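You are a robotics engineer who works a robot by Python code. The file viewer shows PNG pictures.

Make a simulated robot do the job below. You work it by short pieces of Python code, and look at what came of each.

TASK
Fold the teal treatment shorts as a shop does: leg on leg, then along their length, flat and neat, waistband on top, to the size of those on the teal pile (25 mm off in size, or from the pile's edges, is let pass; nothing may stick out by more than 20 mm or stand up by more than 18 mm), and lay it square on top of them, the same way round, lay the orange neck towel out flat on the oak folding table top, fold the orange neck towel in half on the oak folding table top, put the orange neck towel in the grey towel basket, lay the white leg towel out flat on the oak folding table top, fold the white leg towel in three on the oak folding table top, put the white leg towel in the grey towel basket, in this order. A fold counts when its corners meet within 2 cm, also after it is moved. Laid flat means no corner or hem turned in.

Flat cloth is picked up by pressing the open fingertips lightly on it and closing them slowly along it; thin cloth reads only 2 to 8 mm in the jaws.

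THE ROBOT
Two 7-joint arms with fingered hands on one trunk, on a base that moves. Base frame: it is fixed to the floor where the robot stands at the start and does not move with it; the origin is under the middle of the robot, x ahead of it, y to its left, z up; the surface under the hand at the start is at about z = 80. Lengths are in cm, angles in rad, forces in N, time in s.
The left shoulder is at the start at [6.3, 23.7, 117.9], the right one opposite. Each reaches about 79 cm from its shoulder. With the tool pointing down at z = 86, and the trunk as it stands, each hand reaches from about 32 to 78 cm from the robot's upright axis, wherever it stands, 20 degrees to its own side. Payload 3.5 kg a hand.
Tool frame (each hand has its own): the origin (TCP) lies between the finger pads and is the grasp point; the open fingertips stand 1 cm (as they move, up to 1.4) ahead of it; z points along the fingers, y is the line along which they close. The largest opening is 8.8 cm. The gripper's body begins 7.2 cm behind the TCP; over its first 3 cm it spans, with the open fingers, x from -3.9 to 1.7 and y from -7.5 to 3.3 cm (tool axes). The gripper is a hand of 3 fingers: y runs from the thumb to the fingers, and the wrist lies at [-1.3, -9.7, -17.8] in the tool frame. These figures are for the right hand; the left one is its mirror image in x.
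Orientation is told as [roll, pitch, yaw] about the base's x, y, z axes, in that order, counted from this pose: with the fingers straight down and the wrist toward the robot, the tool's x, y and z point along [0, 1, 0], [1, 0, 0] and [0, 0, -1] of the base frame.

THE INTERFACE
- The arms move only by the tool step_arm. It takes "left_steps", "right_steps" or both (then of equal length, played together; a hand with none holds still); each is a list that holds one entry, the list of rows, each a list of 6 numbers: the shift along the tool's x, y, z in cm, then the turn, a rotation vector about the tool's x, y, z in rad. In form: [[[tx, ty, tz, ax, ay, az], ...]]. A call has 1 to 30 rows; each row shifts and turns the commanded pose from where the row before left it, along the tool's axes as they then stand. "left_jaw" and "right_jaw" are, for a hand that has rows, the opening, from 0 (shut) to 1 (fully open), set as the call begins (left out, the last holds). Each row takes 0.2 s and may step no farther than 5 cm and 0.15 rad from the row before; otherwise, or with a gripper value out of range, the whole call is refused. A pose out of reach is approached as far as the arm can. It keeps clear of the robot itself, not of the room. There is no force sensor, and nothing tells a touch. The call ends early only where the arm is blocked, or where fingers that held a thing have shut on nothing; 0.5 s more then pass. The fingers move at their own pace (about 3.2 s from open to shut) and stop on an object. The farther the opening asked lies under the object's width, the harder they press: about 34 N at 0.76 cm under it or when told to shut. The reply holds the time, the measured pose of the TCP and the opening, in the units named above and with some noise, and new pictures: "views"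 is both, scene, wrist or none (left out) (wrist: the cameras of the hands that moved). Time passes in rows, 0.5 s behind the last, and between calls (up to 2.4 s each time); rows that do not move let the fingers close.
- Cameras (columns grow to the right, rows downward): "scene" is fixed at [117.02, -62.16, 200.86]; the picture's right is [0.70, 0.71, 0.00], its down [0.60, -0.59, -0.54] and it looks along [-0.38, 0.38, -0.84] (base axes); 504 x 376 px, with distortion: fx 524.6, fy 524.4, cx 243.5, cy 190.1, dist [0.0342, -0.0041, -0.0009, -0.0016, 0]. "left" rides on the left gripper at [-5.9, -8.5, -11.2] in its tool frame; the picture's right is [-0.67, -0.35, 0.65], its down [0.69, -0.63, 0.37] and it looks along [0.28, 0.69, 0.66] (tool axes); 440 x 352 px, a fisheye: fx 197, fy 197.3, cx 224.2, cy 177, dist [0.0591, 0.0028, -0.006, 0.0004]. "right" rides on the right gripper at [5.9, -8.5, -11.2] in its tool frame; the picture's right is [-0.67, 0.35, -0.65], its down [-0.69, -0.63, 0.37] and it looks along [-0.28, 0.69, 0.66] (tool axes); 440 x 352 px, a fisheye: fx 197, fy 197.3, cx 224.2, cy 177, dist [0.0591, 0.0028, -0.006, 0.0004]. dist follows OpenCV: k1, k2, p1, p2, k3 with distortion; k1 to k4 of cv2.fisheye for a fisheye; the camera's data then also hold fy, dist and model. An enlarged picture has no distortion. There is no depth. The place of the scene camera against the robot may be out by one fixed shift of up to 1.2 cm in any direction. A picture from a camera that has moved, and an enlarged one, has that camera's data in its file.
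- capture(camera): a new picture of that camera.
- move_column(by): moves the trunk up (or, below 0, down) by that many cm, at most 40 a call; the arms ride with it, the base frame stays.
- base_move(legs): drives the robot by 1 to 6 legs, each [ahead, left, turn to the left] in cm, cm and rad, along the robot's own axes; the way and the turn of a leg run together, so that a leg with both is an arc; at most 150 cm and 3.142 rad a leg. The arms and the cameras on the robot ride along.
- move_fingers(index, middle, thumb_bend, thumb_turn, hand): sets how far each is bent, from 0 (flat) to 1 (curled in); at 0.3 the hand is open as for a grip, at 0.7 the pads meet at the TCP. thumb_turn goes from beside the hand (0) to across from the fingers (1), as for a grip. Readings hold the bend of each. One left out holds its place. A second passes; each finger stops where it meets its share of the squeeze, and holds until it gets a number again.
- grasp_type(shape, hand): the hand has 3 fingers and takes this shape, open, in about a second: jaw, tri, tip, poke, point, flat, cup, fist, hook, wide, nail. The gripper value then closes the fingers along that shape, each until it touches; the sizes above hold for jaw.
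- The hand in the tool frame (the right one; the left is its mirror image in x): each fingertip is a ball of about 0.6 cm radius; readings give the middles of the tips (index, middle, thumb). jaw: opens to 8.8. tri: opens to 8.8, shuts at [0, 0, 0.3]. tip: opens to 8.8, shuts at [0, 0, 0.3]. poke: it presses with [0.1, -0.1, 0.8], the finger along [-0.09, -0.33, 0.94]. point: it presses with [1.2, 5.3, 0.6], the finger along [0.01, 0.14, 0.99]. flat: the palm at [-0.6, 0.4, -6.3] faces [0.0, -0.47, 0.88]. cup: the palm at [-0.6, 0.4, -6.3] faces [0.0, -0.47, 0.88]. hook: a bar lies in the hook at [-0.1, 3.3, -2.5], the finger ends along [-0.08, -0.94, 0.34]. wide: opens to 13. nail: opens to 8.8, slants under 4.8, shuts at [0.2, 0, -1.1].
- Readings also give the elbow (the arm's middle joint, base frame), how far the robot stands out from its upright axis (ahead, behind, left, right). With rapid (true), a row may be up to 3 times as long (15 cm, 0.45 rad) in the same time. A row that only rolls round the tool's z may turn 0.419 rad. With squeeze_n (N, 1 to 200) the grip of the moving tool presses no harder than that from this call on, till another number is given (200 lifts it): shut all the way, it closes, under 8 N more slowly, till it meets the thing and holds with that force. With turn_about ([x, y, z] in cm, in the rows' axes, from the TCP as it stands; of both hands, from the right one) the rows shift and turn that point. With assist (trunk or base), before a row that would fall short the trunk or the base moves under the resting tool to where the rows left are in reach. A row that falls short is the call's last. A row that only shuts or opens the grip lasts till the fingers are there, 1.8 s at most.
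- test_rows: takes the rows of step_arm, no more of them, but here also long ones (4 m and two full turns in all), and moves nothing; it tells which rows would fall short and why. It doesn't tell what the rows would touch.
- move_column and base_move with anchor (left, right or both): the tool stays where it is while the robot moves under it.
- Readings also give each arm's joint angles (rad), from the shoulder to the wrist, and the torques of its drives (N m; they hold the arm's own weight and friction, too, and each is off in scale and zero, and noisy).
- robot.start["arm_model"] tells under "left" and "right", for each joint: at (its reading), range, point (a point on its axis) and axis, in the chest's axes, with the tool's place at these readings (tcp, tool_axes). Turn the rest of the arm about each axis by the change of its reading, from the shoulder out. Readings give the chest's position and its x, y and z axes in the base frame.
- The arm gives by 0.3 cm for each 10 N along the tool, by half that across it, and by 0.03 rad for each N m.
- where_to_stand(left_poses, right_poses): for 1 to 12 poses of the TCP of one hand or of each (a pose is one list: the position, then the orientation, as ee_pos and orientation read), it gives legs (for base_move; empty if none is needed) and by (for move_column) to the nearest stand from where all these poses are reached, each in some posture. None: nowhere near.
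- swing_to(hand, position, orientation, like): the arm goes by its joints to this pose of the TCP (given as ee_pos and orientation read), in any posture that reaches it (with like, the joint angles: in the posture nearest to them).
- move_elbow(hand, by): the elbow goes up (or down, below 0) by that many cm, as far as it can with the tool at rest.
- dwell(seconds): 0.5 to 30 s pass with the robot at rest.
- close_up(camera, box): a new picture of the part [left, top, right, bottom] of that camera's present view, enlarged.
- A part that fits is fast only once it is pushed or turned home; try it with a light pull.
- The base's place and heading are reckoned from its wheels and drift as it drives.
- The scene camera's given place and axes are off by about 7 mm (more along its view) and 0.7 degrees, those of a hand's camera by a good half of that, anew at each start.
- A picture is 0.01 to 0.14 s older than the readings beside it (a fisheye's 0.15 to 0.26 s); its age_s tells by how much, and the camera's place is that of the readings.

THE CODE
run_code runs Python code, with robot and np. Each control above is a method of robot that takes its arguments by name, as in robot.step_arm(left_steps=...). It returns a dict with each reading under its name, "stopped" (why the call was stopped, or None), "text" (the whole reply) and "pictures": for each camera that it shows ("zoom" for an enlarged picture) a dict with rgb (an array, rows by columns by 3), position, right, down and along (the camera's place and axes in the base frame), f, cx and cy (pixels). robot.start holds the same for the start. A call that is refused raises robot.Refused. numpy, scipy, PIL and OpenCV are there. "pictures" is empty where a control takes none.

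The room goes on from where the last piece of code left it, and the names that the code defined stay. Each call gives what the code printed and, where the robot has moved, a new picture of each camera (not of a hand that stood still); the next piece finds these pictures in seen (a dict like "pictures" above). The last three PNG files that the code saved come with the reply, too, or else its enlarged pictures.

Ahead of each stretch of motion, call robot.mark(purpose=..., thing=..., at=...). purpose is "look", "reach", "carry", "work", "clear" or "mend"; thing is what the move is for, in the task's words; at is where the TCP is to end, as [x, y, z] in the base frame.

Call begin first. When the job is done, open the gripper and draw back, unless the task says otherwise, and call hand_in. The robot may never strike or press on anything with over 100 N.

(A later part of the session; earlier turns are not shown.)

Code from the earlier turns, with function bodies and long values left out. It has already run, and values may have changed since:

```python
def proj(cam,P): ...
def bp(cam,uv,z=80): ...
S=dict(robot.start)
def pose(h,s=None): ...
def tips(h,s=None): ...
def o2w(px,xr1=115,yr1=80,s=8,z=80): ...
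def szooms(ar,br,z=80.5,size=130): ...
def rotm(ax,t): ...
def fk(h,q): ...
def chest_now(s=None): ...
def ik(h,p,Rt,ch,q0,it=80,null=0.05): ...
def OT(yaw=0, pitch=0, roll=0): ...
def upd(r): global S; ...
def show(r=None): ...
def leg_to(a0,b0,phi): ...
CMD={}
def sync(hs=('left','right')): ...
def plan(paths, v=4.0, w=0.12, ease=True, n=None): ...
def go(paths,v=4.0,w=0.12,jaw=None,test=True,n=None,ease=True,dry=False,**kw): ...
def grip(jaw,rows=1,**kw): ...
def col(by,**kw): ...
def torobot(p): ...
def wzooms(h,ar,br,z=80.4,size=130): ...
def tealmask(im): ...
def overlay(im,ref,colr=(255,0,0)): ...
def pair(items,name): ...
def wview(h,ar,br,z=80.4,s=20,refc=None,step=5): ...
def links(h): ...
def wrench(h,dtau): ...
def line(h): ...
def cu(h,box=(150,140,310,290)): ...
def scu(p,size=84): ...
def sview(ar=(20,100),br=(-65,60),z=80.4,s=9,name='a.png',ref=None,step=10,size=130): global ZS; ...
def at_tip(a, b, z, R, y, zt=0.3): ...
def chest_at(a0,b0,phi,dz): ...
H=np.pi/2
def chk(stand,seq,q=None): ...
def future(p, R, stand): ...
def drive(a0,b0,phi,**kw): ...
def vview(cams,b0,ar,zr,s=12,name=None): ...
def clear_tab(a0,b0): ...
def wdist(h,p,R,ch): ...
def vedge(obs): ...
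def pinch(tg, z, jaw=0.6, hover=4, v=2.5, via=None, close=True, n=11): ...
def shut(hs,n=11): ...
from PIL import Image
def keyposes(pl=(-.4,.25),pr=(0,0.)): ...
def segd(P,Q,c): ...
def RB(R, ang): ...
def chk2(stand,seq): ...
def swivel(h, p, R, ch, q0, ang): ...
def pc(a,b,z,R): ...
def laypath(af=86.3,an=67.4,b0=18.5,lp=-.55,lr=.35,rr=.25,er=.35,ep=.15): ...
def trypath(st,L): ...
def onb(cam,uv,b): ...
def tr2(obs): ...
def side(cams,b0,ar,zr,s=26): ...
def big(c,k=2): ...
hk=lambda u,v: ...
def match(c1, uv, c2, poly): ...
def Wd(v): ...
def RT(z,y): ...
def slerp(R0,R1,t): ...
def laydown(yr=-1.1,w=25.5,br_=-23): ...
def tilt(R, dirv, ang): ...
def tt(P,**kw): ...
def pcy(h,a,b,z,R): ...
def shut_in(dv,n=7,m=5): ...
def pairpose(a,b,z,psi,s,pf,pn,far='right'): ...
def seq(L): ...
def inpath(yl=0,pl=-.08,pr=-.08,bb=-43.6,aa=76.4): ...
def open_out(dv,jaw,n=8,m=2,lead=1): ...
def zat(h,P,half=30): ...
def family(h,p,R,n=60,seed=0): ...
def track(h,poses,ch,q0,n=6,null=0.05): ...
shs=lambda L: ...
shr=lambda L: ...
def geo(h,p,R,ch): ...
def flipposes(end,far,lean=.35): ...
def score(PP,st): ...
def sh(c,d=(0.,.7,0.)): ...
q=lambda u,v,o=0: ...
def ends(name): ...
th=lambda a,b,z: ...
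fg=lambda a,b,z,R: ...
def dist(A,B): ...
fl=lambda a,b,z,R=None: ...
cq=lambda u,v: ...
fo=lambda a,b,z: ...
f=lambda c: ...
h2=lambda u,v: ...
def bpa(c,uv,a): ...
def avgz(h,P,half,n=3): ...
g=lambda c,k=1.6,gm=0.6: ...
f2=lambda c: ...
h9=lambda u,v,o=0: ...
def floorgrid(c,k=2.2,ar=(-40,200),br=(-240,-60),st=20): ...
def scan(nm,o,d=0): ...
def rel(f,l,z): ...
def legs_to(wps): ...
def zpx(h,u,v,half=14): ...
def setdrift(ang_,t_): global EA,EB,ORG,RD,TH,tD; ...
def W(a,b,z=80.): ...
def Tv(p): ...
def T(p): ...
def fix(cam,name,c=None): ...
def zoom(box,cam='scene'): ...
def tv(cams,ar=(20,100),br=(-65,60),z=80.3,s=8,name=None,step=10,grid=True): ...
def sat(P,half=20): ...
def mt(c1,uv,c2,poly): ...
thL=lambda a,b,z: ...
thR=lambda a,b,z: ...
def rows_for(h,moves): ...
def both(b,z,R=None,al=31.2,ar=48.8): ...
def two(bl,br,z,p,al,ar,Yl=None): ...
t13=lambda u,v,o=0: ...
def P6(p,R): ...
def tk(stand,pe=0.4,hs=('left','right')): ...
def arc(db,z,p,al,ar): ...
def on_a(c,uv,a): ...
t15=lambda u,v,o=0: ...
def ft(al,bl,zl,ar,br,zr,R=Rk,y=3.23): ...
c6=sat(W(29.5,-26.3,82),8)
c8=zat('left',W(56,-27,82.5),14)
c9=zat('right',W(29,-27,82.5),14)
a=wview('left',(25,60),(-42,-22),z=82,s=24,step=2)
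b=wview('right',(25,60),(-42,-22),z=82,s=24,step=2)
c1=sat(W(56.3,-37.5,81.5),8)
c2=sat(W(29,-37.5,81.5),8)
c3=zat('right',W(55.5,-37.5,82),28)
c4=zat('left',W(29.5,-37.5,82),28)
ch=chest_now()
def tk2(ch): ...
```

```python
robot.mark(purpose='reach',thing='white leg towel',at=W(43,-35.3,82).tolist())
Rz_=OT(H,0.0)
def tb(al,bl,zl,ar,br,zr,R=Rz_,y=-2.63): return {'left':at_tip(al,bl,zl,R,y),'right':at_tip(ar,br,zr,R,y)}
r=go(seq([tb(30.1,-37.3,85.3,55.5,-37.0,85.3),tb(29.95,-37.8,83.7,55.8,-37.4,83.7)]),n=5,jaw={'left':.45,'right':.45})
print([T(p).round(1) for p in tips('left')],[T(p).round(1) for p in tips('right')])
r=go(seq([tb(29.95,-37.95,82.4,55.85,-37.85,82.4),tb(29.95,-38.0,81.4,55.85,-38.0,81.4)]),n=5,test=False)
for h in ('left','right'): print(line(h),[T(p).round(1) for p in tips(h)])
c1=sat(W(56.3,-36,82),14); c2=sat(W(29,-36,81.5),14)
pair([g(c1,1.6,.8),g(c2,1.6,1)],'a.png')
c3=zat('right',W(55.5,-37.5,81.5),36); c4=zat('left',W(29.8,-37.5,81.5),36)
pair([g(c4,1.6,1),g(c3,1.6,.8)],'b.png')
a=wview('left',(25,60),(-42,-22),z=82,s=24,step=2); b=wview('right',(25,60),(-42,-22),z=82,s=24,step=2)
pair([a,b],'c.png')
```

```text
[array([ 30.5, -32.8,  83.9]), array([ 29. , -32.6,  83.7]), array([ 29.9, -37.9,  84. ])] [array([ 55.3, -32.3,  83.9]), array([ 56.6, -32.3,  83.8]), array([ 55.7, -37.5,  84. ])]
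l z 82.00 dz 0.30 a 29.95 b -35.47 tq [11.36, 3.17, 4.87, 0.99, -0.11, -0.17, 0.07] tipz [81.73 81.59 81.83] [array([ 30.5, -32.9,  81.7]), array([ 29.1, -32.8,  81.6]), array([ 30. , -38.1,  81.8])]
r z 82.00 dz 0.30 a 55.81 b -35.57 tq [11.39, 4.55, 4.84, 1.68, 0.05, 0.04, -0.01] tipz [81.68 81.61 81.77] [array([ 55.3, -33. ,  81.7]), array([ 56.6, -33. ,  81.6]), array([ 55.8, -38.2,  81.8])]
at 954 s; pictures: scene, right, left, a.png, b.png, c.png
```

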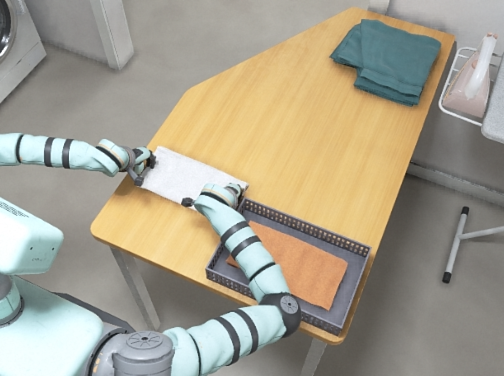

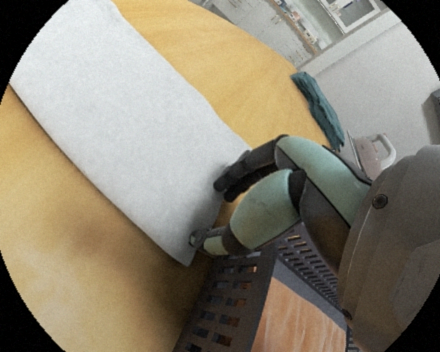

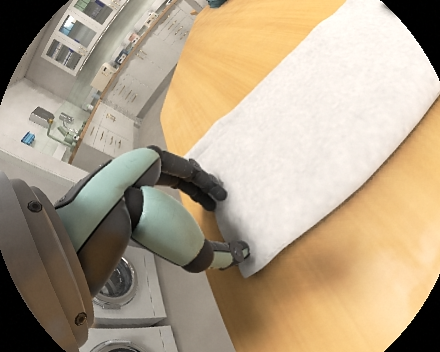

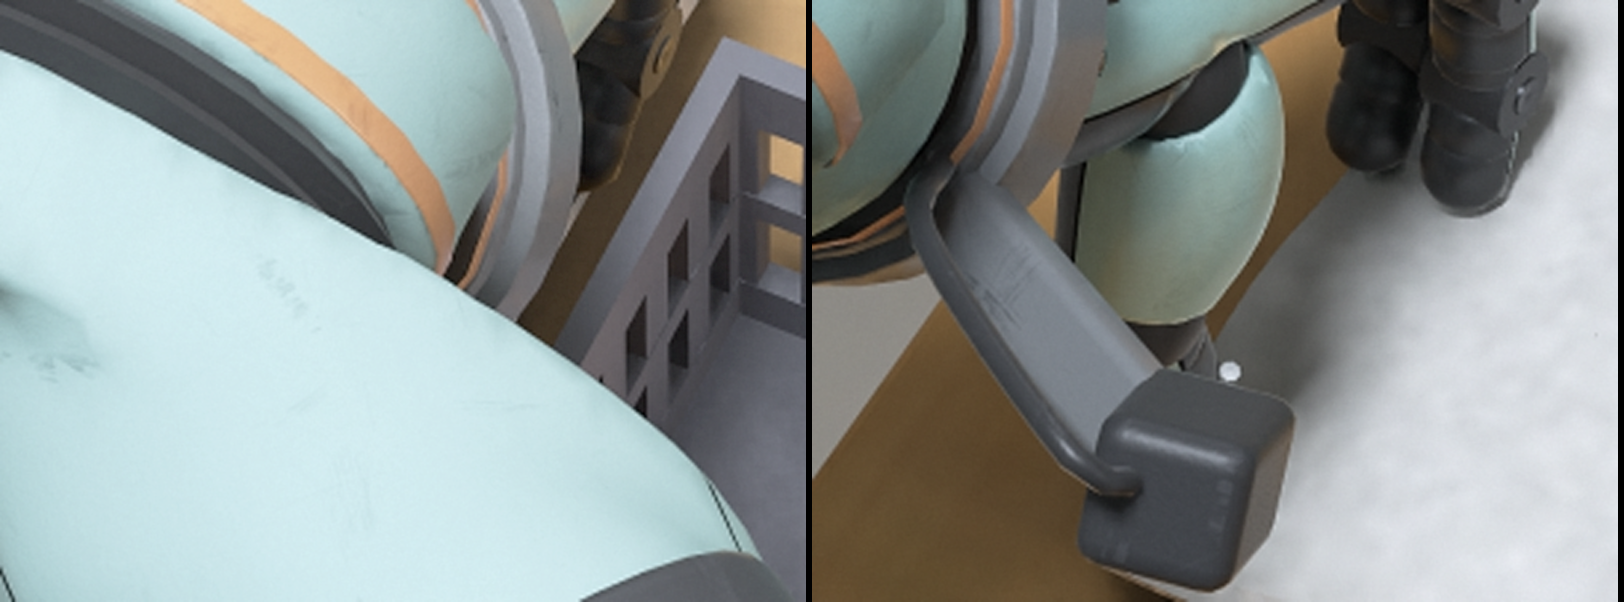

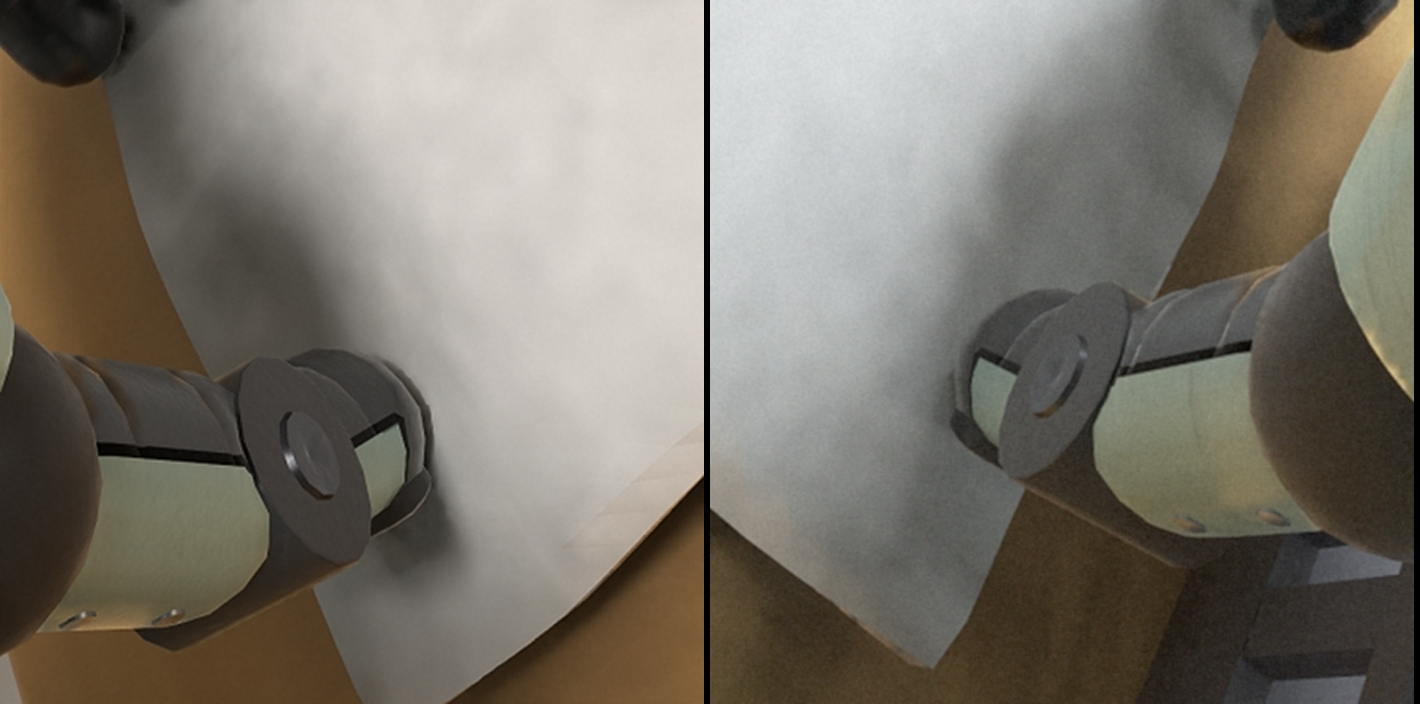

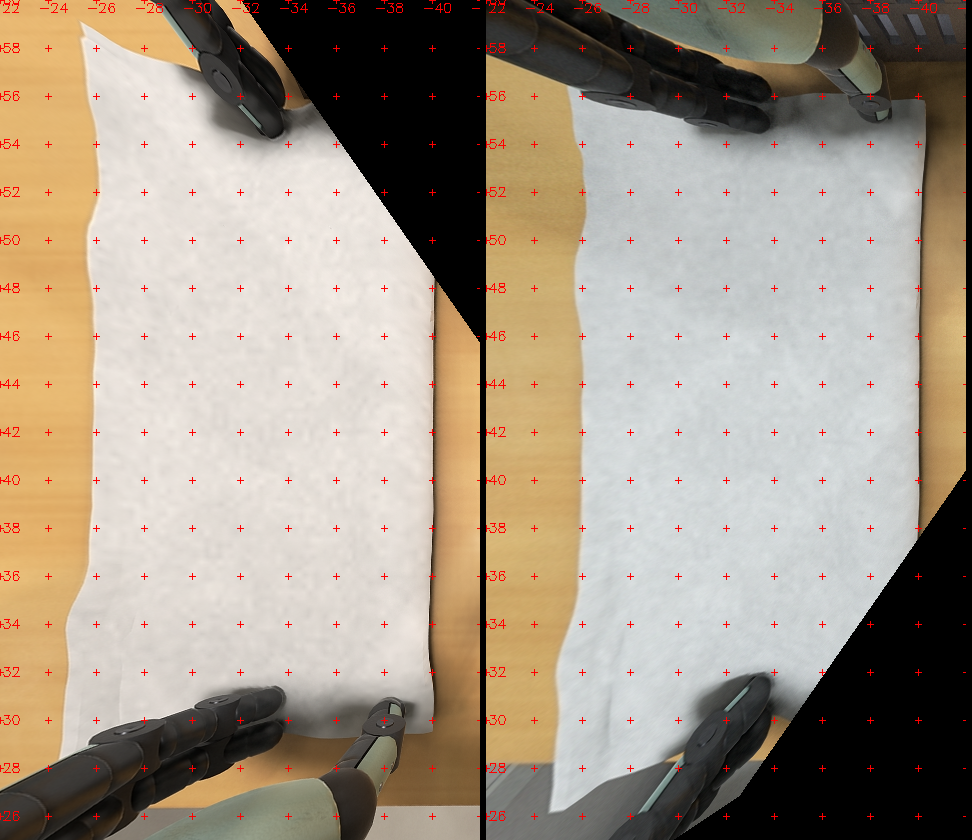

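```python
robot.mark(purpose='carry',thing='white leg towel',at=W(43,-55.5,82).tolist())
keep={h:CMD[h] for h in CMD}
r=upd(robot.base_move(legs=[[-12.0,0.0,0.0]],anchor='both')); print(r['stopped']); sync(); show()
for h in ('left','right'): print(T(keep[h][0]).round(2),line(h),[T(p).round(1) for p in tips(h)])
a=wview('left',(20,62),(-60,-20),z=80,s=14); b=wview('right',(20,62),(-60,-20),z=80,s=14); im=sview((20,62),(-60,-20),z=80,s=14,step=5,name=None)
pair([a,b,im],'c.png')
```

```text
None
left T [ 30.13 -34.96  81.93] rpy [0.002 0.002 1.571] w 3.99 q [1.43, 0.55, -1.22, 1.01, 1.18, -1.15, 1.24] elb [ 12. -68. 105.]
right T [ 55.98 -35.17  82.03] rpy [-0.003 -0.002  1.571] w 3.95 q [1.23, 0.57, -0.85, 1.1, 1.03, -1.3, 1.12] elb [ 73. -70. 100.]
t 958.0 base [  41.1 -105.1] 90.3 chest [73.82, -80.74, 111.17] pitch 0.188 travel [-19.1, 26.4] stopped None
[ 29.95 -35.37  81.7 ] l z 81.93 dz 0.00 a 30.13 b -34.96 tq [13.84, 4.26, 3.84, 0.91, -0.16, -0.11, 0.1] tipz [81.52 81.61 81.77] [array([ 30.5, -32.4,  81.5]), array([ 29.2, -32.4,  81.6]), array([ 30.1, -37.7,  81.8])]
[ 55.85 -35.37  81.7 ] r z 82.03 dz 0.00 a 55.98 b -35.17 tq [14.9, 5.78, 4.47, 1.79, -0.11, 0.01, -0.02] tipz [81.75 81.7  81.71] [array([ 55.5, -32.6,  81.8]), array([ 57. , -32.6,  81.7]), array([ 56. , -37.8,  81.7])]
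at 958 s; pictures: scene, right, left, c.png
```

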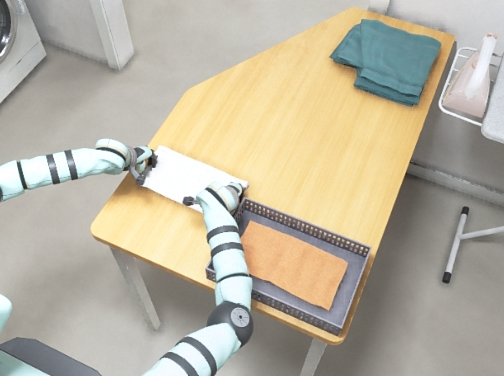

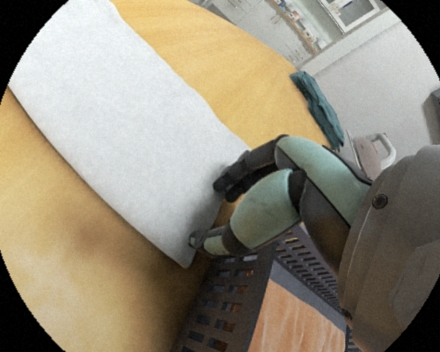

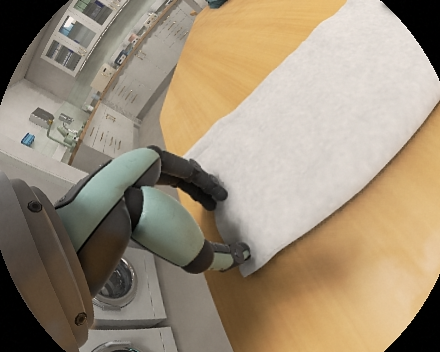

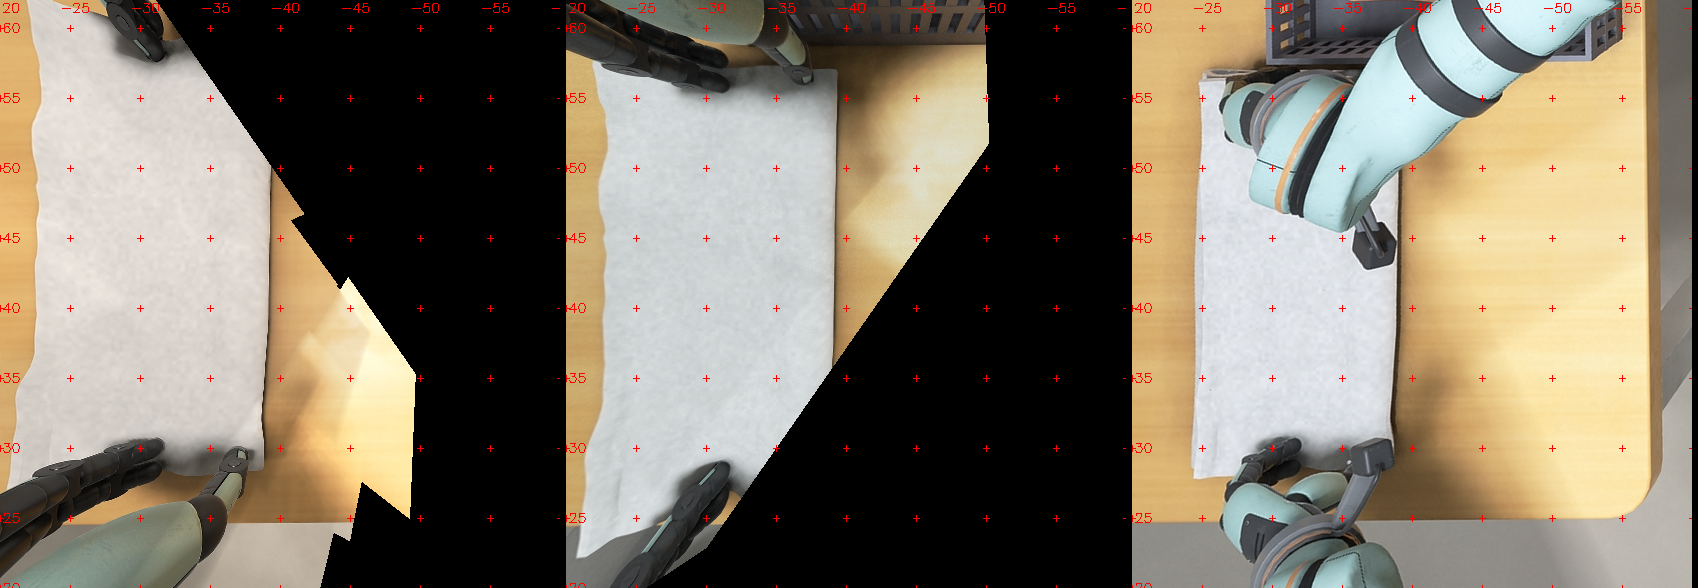

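```python
r=upd(robot.dwell(seconds=10))
pl,Rl_=CMD['left']; pr,Rr_=CMD['right']
r=go({'left':[(pl+Wd((0,-20.7,0)),Rl_)],'right':[(pr+Wd((-0.1,-20.2,0)),Rr_)]},n=20)
for h in ('left','right'): print(line(h),[T(p).round(1) for p in tips(h)])
a=wview('left',(20,62),(-66,-38),z=81,s=18); b=wview('right',(20,62),(-66,-38),z=81,s=18); im=sview((20,62),(-66,-38),z=81,s=18,step=5,name=None)
pair([a,b,im],'c.png')
L=robot.capture(camera='left')['pictures']['left']; Rr=robot.capture(camera='right')['pictures']['right']
pair([g(L,1.8,1),g(Rr,1.8,1)],'b.png')
```

```text
l z 81.99 dz 0.06 a 30.13 b -55.71 tq [11.13, 2.99, 4.93, 1.34, -0.04, -0.09, 0.06] tipz [81.66 81.65 81.82] [array([ 30.6, -53.1,  81.7]), array([ 29.1, -53.1,  81.6]), array([ 30.1, -58.3,  81.8])]
r z 82.04 dz 0.01 a 55.86 b -55.39 tq [9.8, 5.77, 5.06, 2.53, -0.06, -0.03, 0.03] tipz [81.71 81.71 81.86] [array([ 55.3, -52.8,  81.7]), array([ 56.9, -52.8,  81.7]), array([ 55.8, -58.1,  81.9])]
at 973 s; pictures: scene, right, left, c.png, b.png
```

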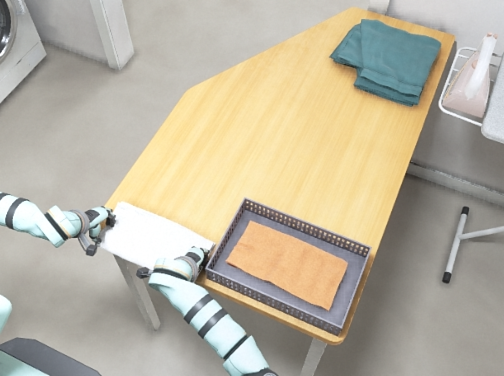

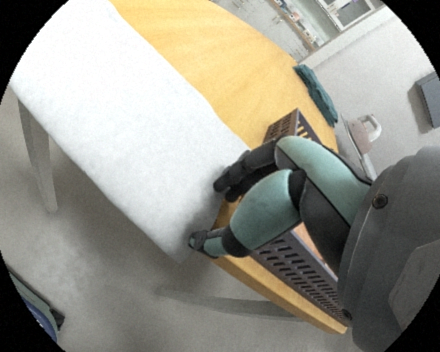

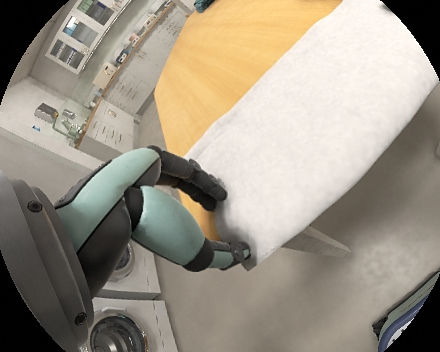

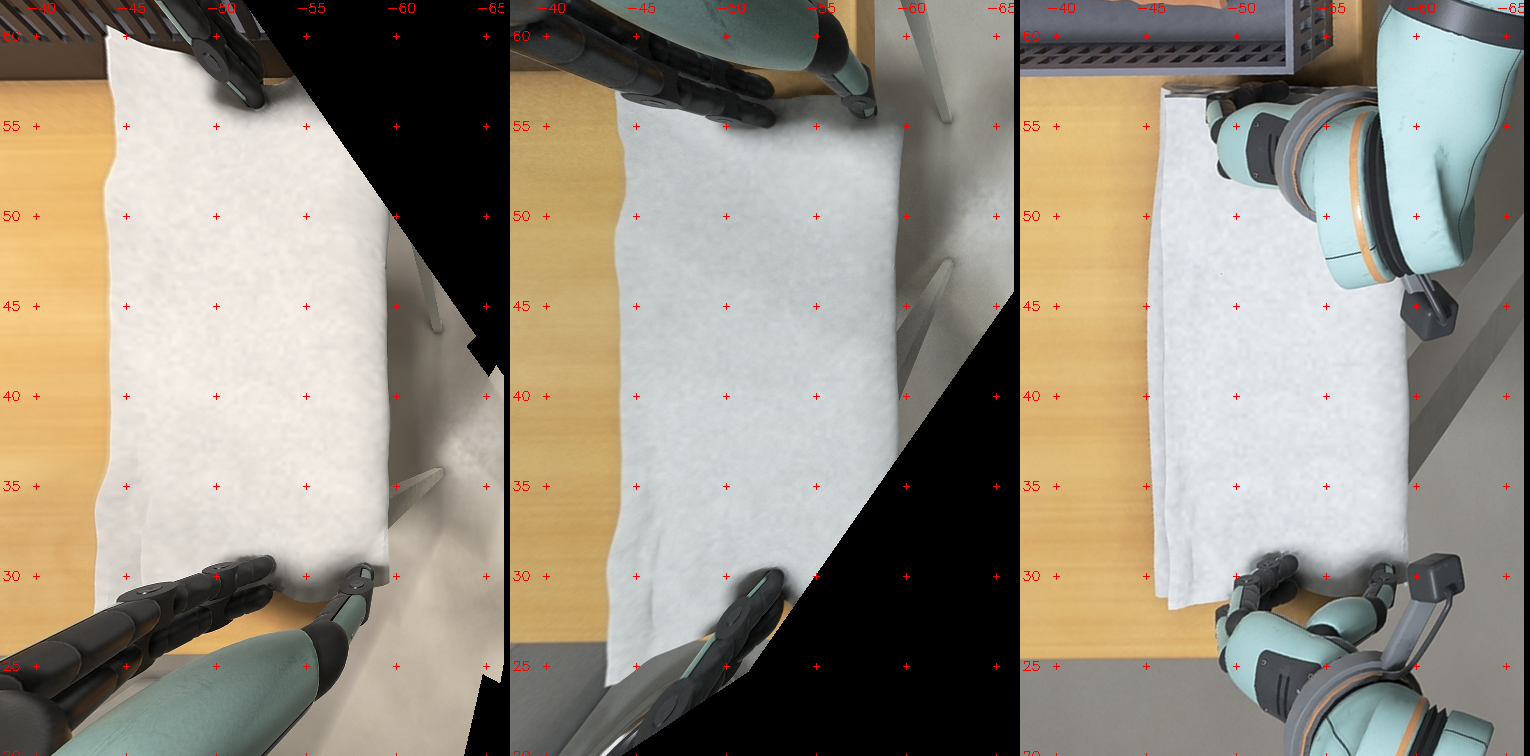

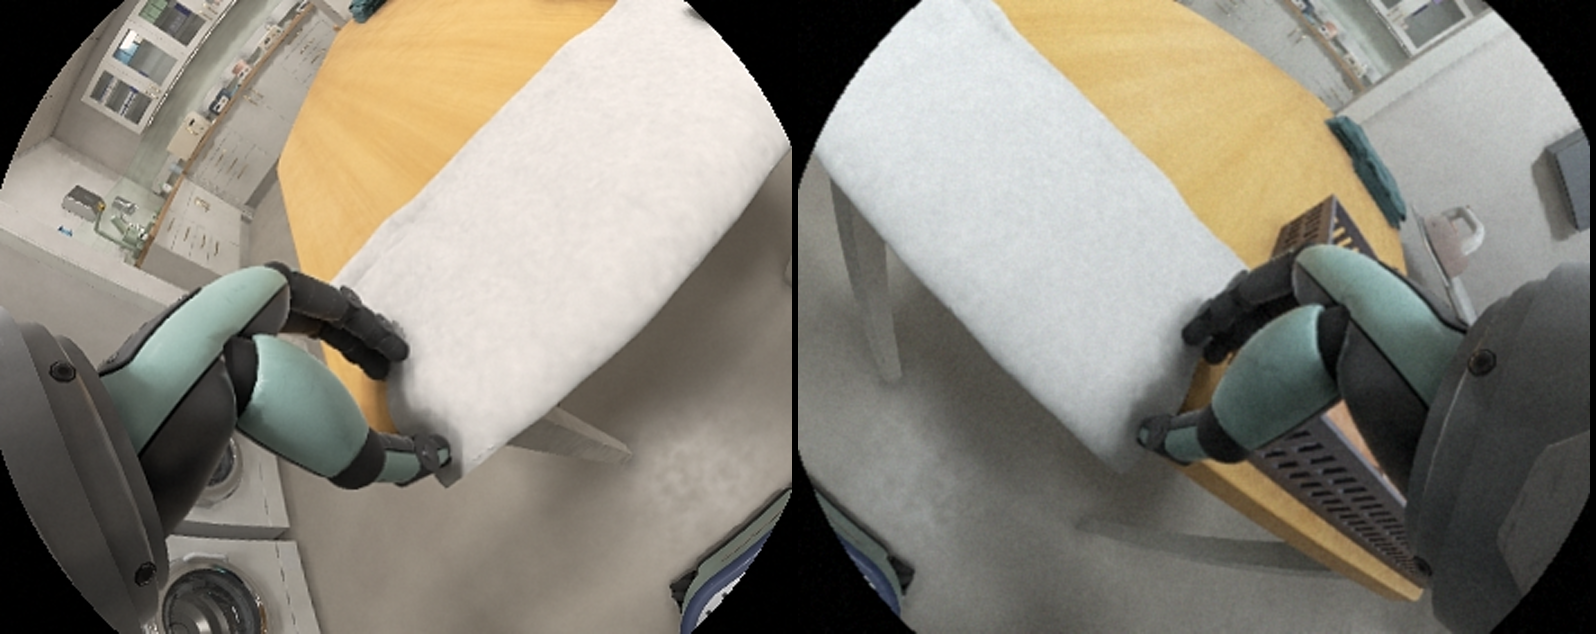

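```python
robot.mark(purpose='reach',thing='white leg towel',at=W(43,-58.5,81).tolist())
CMD['left']=(CMD['left'][0]-[0,0,0.0],CMD['left'][1])
def tg(b,z,p,al=31.3,ar=54.4,y=-3.3): 
    R=OT(H,p); return {'left':at_tip(al,b,z,R,y),'right':at_tip(ar,b,z,R,y)}
r=go(seq([tb(30.13,-58.4,83.3,55.8,-58.1,83.3),tg(-61.8,83.0,-0.35,30.8,55.0),tg(-62.3,79.6,-0.75)]),v=1.6,w=0.1,jaw={'left':.6,'right':.6})
sync(); show(); print([T(p).round(1) for p in tips('left')],[T(p).round(1) for p in tips('right')])
im=sview((20,62),(-66,-38),z=81,s=18,step=5,name='a.png')
L=robot.capture(camera='left')['pictures']['left']; Rr=robot.capture(camera='right')['pictures']['right']
pair([g(L,1.8,1),g(Rr,1.8,1)],'b.png')
c1=sat(W(56.3,-53,81.5),20); c2=sat(W(29,-52,81.5),20)
pair([g(c1,1.6,.8),g(c2,1.6,1)],'c.png')
```

```text
left T [ 31.26 -60.16  82.11] rpy [ 0.    -0.756  1.569] w 5.24 q [1.01, 0.76, -1.61, 2.23, 0.16, -2.17, 2.54] elb [  2. -76.  96.]
right T [ 54.4  -60.1   82.05] rpy [-0.007 -0.754  1.575] w 5.17 q [0.63, 0.84, -1.24, 2.28, -0.18, -1.8, 2.13] elb [ 84. -84.  91.]
t 975.3 base [  41.1 -105.1] 90.3 chest [73.87, -80.84, 111.15] pitch 0.187 travel [-19.1, 26.4] stopped None
[array([ 31.8, -57.5,  84.2]), array([ 30.4, -57.5,  84.2]), array([ 31.3, -62.4,  79.6])] [array([ 54. , -57.5,  84.1]), array([ 55.3, -57.5,  84. ]), array([ 54.4, -62.3,  79.6])]
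at 975 s; pictures: scene, right, left, a.png, b.png, c.png
```

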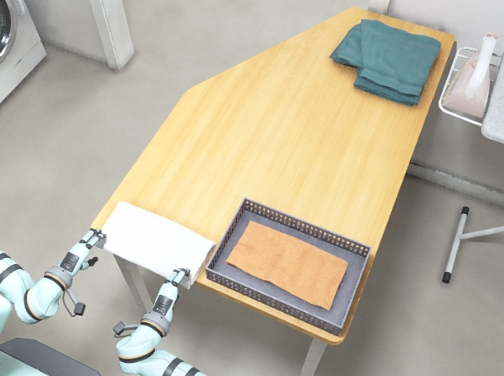

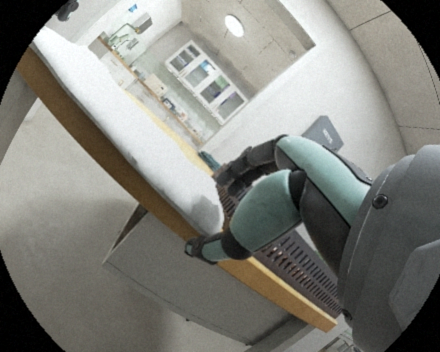

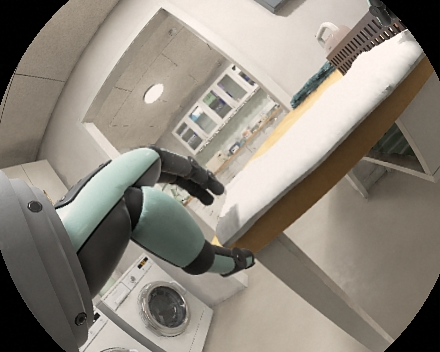

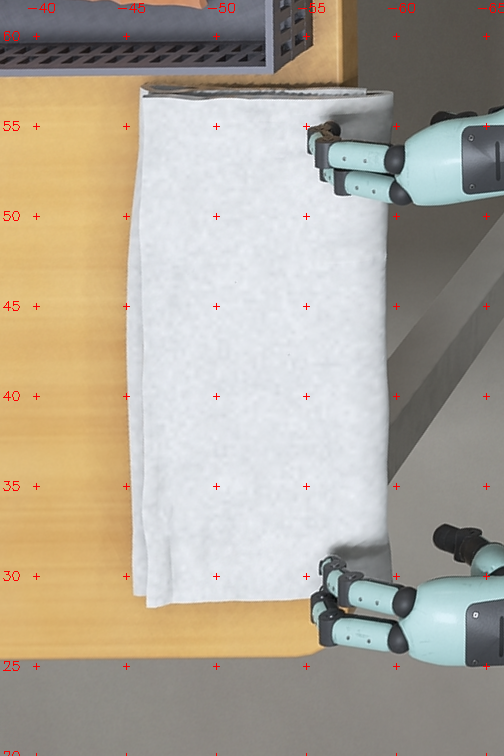

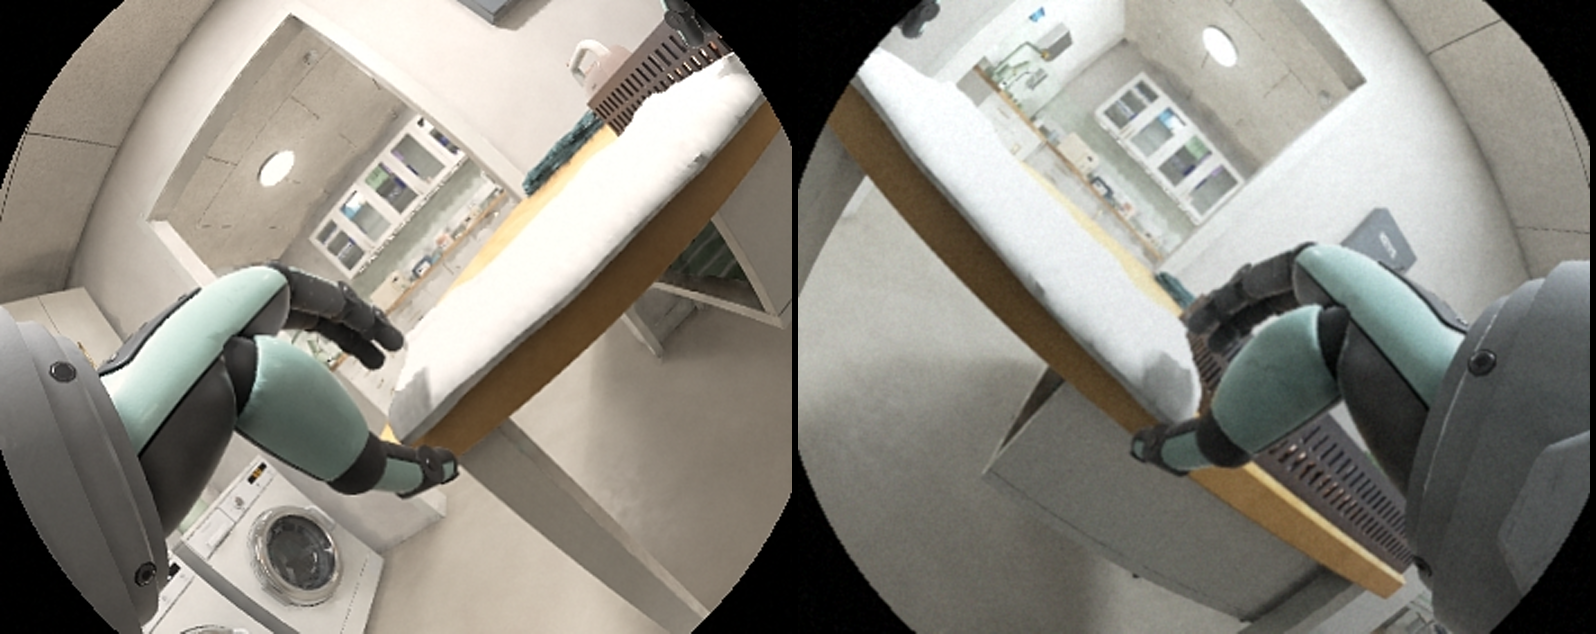

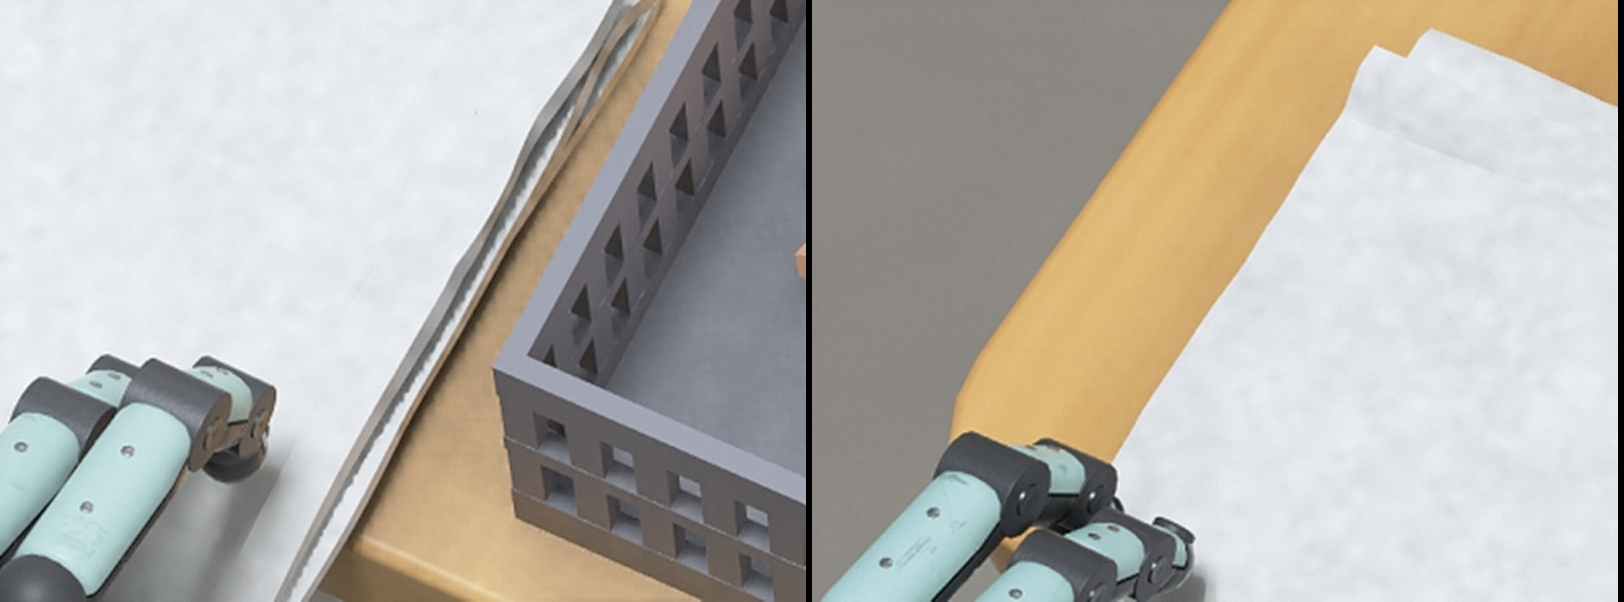

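```python
c1=sat(W(56.5,-58.3,81),7); c2=sat(W(56.5,-47,81.5),7); c3=sat(W(29,-46.5,81.8),7)
pair([g(c1,1.2,.8),g(c2,1.2,.8),g(c3,1.2,1)],'a.png')
c4=zat('left',W(56.3,-46.5,82),14); c5=zat('right',W(29,-46.5,82),14); c6=zat('left',W(29.5,-58,81),24); c7=zat('right',W(56,-58,81),24)
pair([g(c4,1.5,1.3),g(c5,1.5,1)],'b.png'); pair([g(c6,1.5,1.3),g(c7,1.5,1)],'c.png')
```

```text
at 975 s; pictures: a.png, b.png, c.png
```

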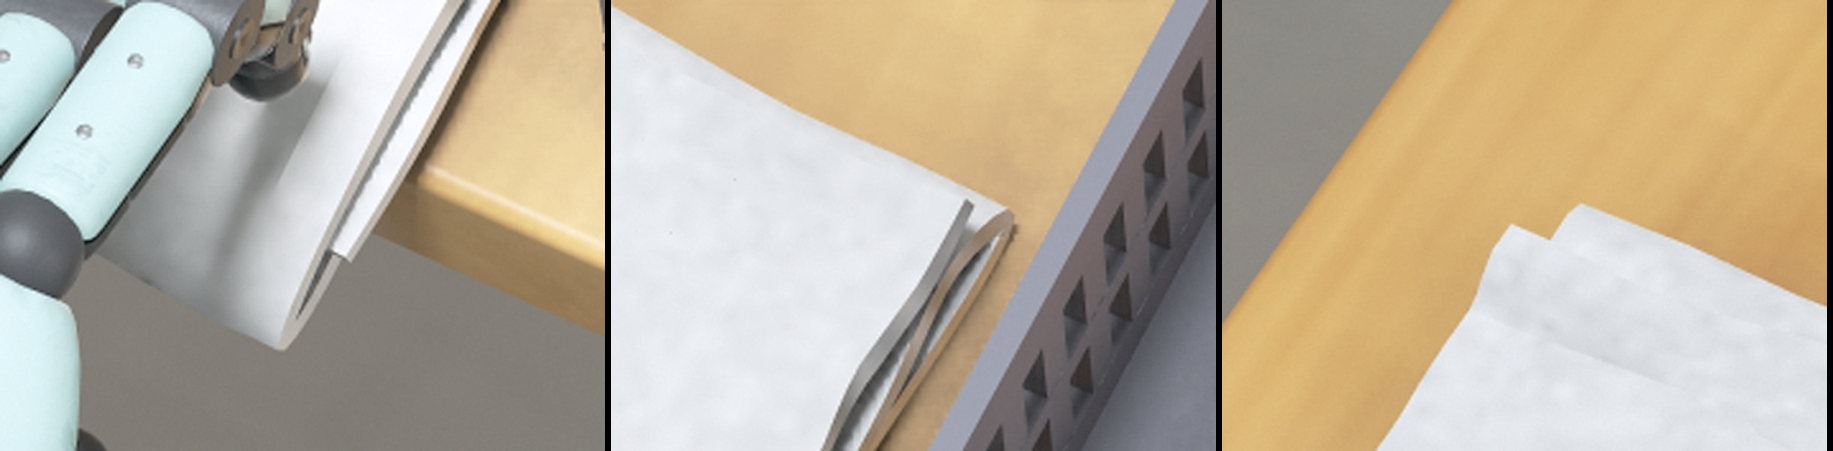

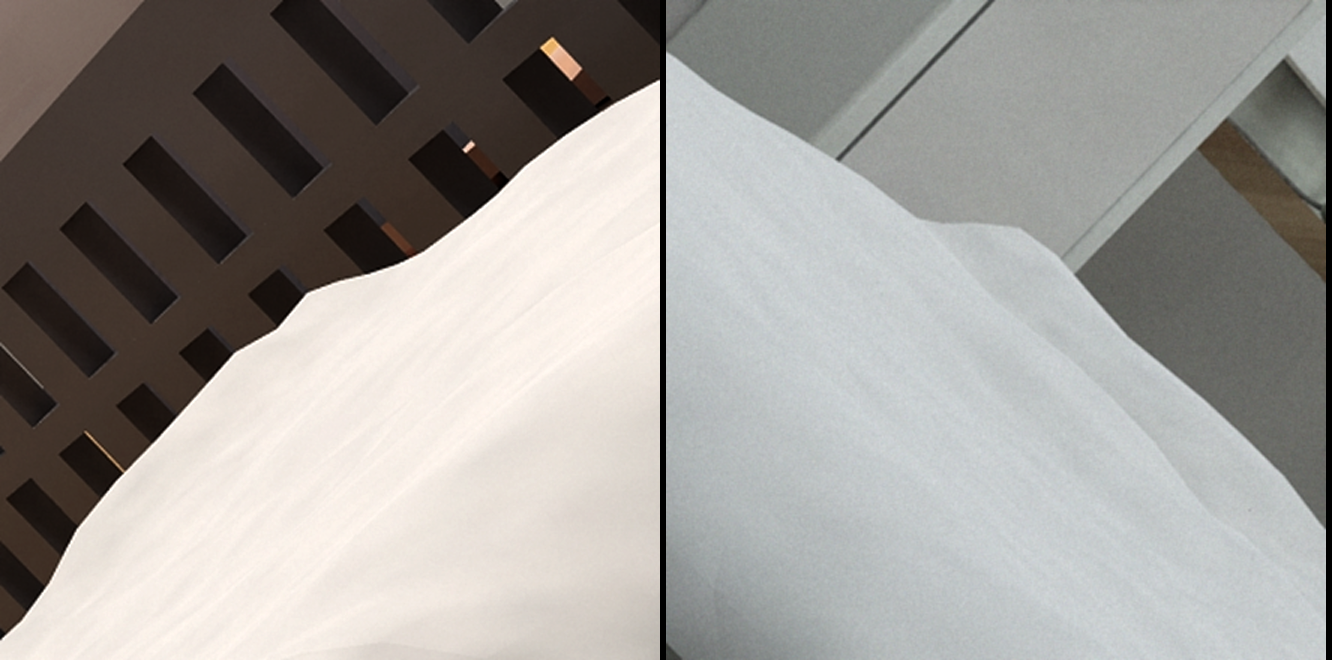

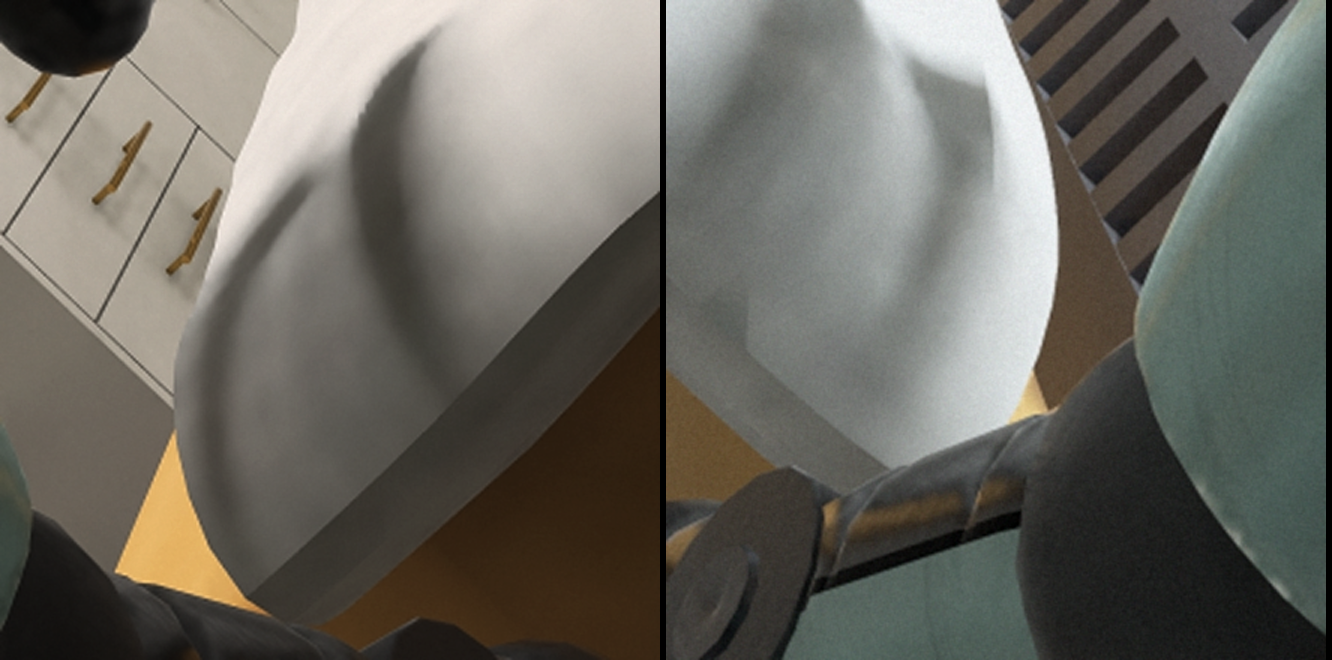

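```python
t12=lambda u,v,o=0:((u-o)/1.2,v/1.2)
print('A far',tr2([(c2,t12(967,202,611)),(c4,t15(308,293))]))
print('A near',tr2([(c3,t12(1511,226,1222)),(c5,t15(1020,228,666))]))
print('f1 far',[T(bp(c2,t12(1011,218,611),z)).round(1) for z in (80.6,81)])
print('f1 near',[T(bp(c3,t12(1582,207,1222),z)).round(1) for z in (81,81.4)])
print('B far',[T(bp(c1,t12(348,256),z)).round(1) for z in (80.4,80.8)],'f2 far',[T(bp(c1,t12(284,344),z)).round(1) for z in (80.3,80.8)])
print('edge scene',T(bp(c1,t12(500,195),80)).round(1))
print('f2 near low',[on_a(c6,t15(250,595),a) for a in (29,29.3,29.6)])
print('near table edge',T(bp(c6,t15(118,572),80)).round(1),T(bp(c6,t15(250,604),80)).round(1))
for h in('left','right'): print(T(zat(h,W(43,-57,80),10)['position']).round(1))
# the table edge seen by each hand camera beside the towel
c8=zat('right',W(60,-57,79.5),30); Image.fromarray(g(c8,1.6,1)).save('a.png')
for P in [(58.5,-56.9,80),(62,-56.9,80),(62,-56.9,77)]: print((proj(c8,W(*P))*1.6).round())
```

```text
A far (array([ 57.1, -46.8,  82.9]), (array([0.02, 0.02]),))
A near (array([ 29.1, -47.3,  83.2]), (array([0.34, 0.34]),))
f1 far [array([ 57.2, -45.8,  80.6]), array([ 57.3, -45.9,  81. ])]
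f1 near [array([ 29. , -45.5,  81. ]), array([ 29.2, -45.7,  81.4])]
B far [array([ 56.9, -58.2,  80.4]), array([ 57. , -58.3,  80.8])] f2 far [array([ 56.7, -59.6,  80.3]), array([ 56.8, -59.7,  80.8])]
edge scene [ 58.2 -56.4  80. ]
f2 near low [array([ 29. , -59.2,  80.6]), array([ 29.3, -59.7,  80.7]), array([ 29.6, -60.2,  80.8])]
near table edge [ 25.  -53.9  80. ] [ 27.9 -57.4  80. ]
[ 37.8 -73.8  84.8]
[ 48.6 -74.1  84.6]
[247. 182.]
[476. 385.]
[265. 588.]
at 975 s; pictures: a.png
```

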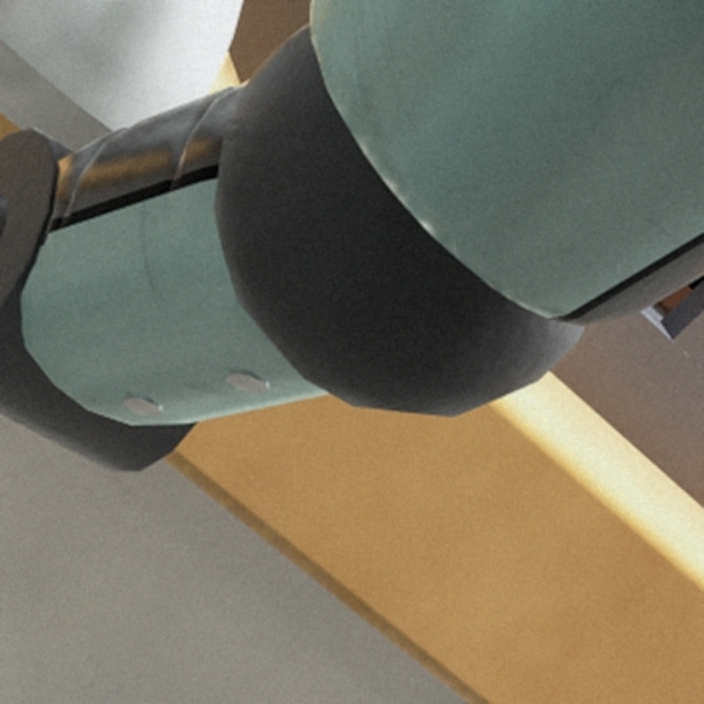

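```python
def tk3(ch,pg=-1.45):
    print('chest',T(ch[0]).round())
    for h,a in (('left',31.3),('right',54.4)):
        ps=[pose(h),(W(a,-61,81),OT(H,pg)),(W(a,-57.8,80.8),OT(H,pg)),(W(a,-56,87),OT(H,-.9)),(W(a,-57,93),OT(H,-.3)),(W(a,-59.5,93),OT(H,0)),(W(a,-59,87),OT(H,0.1)),(W(a,-48,84),OT(H,.5))]
        track(h,ps,ch,S[h+'_joint angles'],n=4)
tk3(chest_now())
for pg in (-1.2,-1.5):
    go({h:[(W(a,-61,81),OT(H,pg)),(W(a,-57.8,80.8),OT(H,pg))] for h,a in (('left',31.3),('right',54.4))},dry=True)
print(S['stands out'])
```

```text
chest [  41. -102.  111.]
   l [ 31. -61.  81.] err 0.0 0.00 q [ 0.64  0.57 -1.48  1.69 -0.89 -2.06  2.65] m 0.35 elb [  5. -84.  87.]
   l [ 31. -58.  81.] err 0.0 0.00 q [ 0.54  0.53 -1.27  1.61 -1.11 -1.78  2.58] m 0.42 elb [  6. -86.  85.]
   l [ 31. -56.  87.] err 0.0 0.00 q [ 0.53  0.6  -0.96  2.17 -0.41 -1.53  1.78] m 0.34 elb [  3. -86.  86.]
   l [ 31. -57.  93.] err 0.0 0.00 q [ 0.63  0.13 -0.39  2.29  0.62 -2.29  1.31] m 0.22 elb [ 16. -83.  84.]
   l [ 31. -59.  93.] err 0.0 0.00 q [ 0.68 -0.33 -0.1   2.22  0.72 -2.76  1.18] m 0.08 elb [ 29. -84.  86.]
   l [ 31. -59.  87.] err 0.0 0.00 q [ 0.58 -0.23 -0.14  2.11  0.7  -2.57  1.16] m 0.17 elb [ 26. -86.  84.]
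   l [ 31. -48.  84.] err 0.0 0.00 q [ 1.08 -0.09  0.16  1.24  0.85 -2.49  1.16] m 0.31 elb [ 25. -74.  93.]
   r [ 54. -61.  81.] err 0.0 0.00 q [ 0.43  0.64 -1.24  1.74 -1.17 -1.8   2.59] m 0.41 elb [ 80. -89.  86.]
   r [ 54. -58.  81.] err 0.0 0.00 q [ 0.4   0.59 -1.1   1.66 -1.28 -1.63  2.58] m 0.42 elb [ 79. -89.  85.]
   r [ 54. -56.  87.] err 0.0 0.00 q [ 0.39  0.66 -0.82  2.23 -0.45 -1.38  1.7 ] m 0.29 elb [ 81. -89.  86.]
   r [ 54. -57.  93.] err 0.0 0.00 q [ 0.59  0.23 -0.3   2.36  0.72 -2.28  1.3 ] m 0.16 elb [ 69. -83.  84.]
   r [ 54. -59.  93.] err 0.0 0.00 q [ 0.68 -0.31  0.03  2.29  0.81 -2.82  1.14] m 0.04 elb [ 54. -84.  86.]
   r [ 54. -59.  87.] err 0.0 0.00 q [ 0.57 -0.21 -0.02  2.18  0.75 -2.6   1.07] m 0.19 elb [ 57. -86.  84.]
   r [ 54. -48.  84.] err 0.0 0.00 q [ 1.05 -0.09  0.27  1.31  0.82 -2.54  1.08] m 0.32 elb [ 58. -74.  92.]
TEST 6 every row is in reach
left fingertips at the last pose, as now bent (base frame): [[48.3, -41.4, 83.7], [47.0, -41.9, 83.7], [48.7, -43.8, 77.6]]
right fingertips at the last pose, as now bent (base frame): [[68.8, -33.3, 83.7], [70.2, -32.8, 83.6], [70.2, -35.4, 77.6]]
TEST 9 every row is in reach
left fingertips at the last pose, as now bent (base frame): [[48.7, -42.3, 84.0], [47.4, -42.8, 84.0], [48.4, -42.9, 77.5]]
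right fingertips at the last pose, as now bent (base frame): [[69.2, -34.2, 84.0], [70.5, -33.7, 83.9], [69.9, -34.6, 77.4]]
[49.0, 26.0, 45.0, 49.0]
at 975 s; pictures: scene
```

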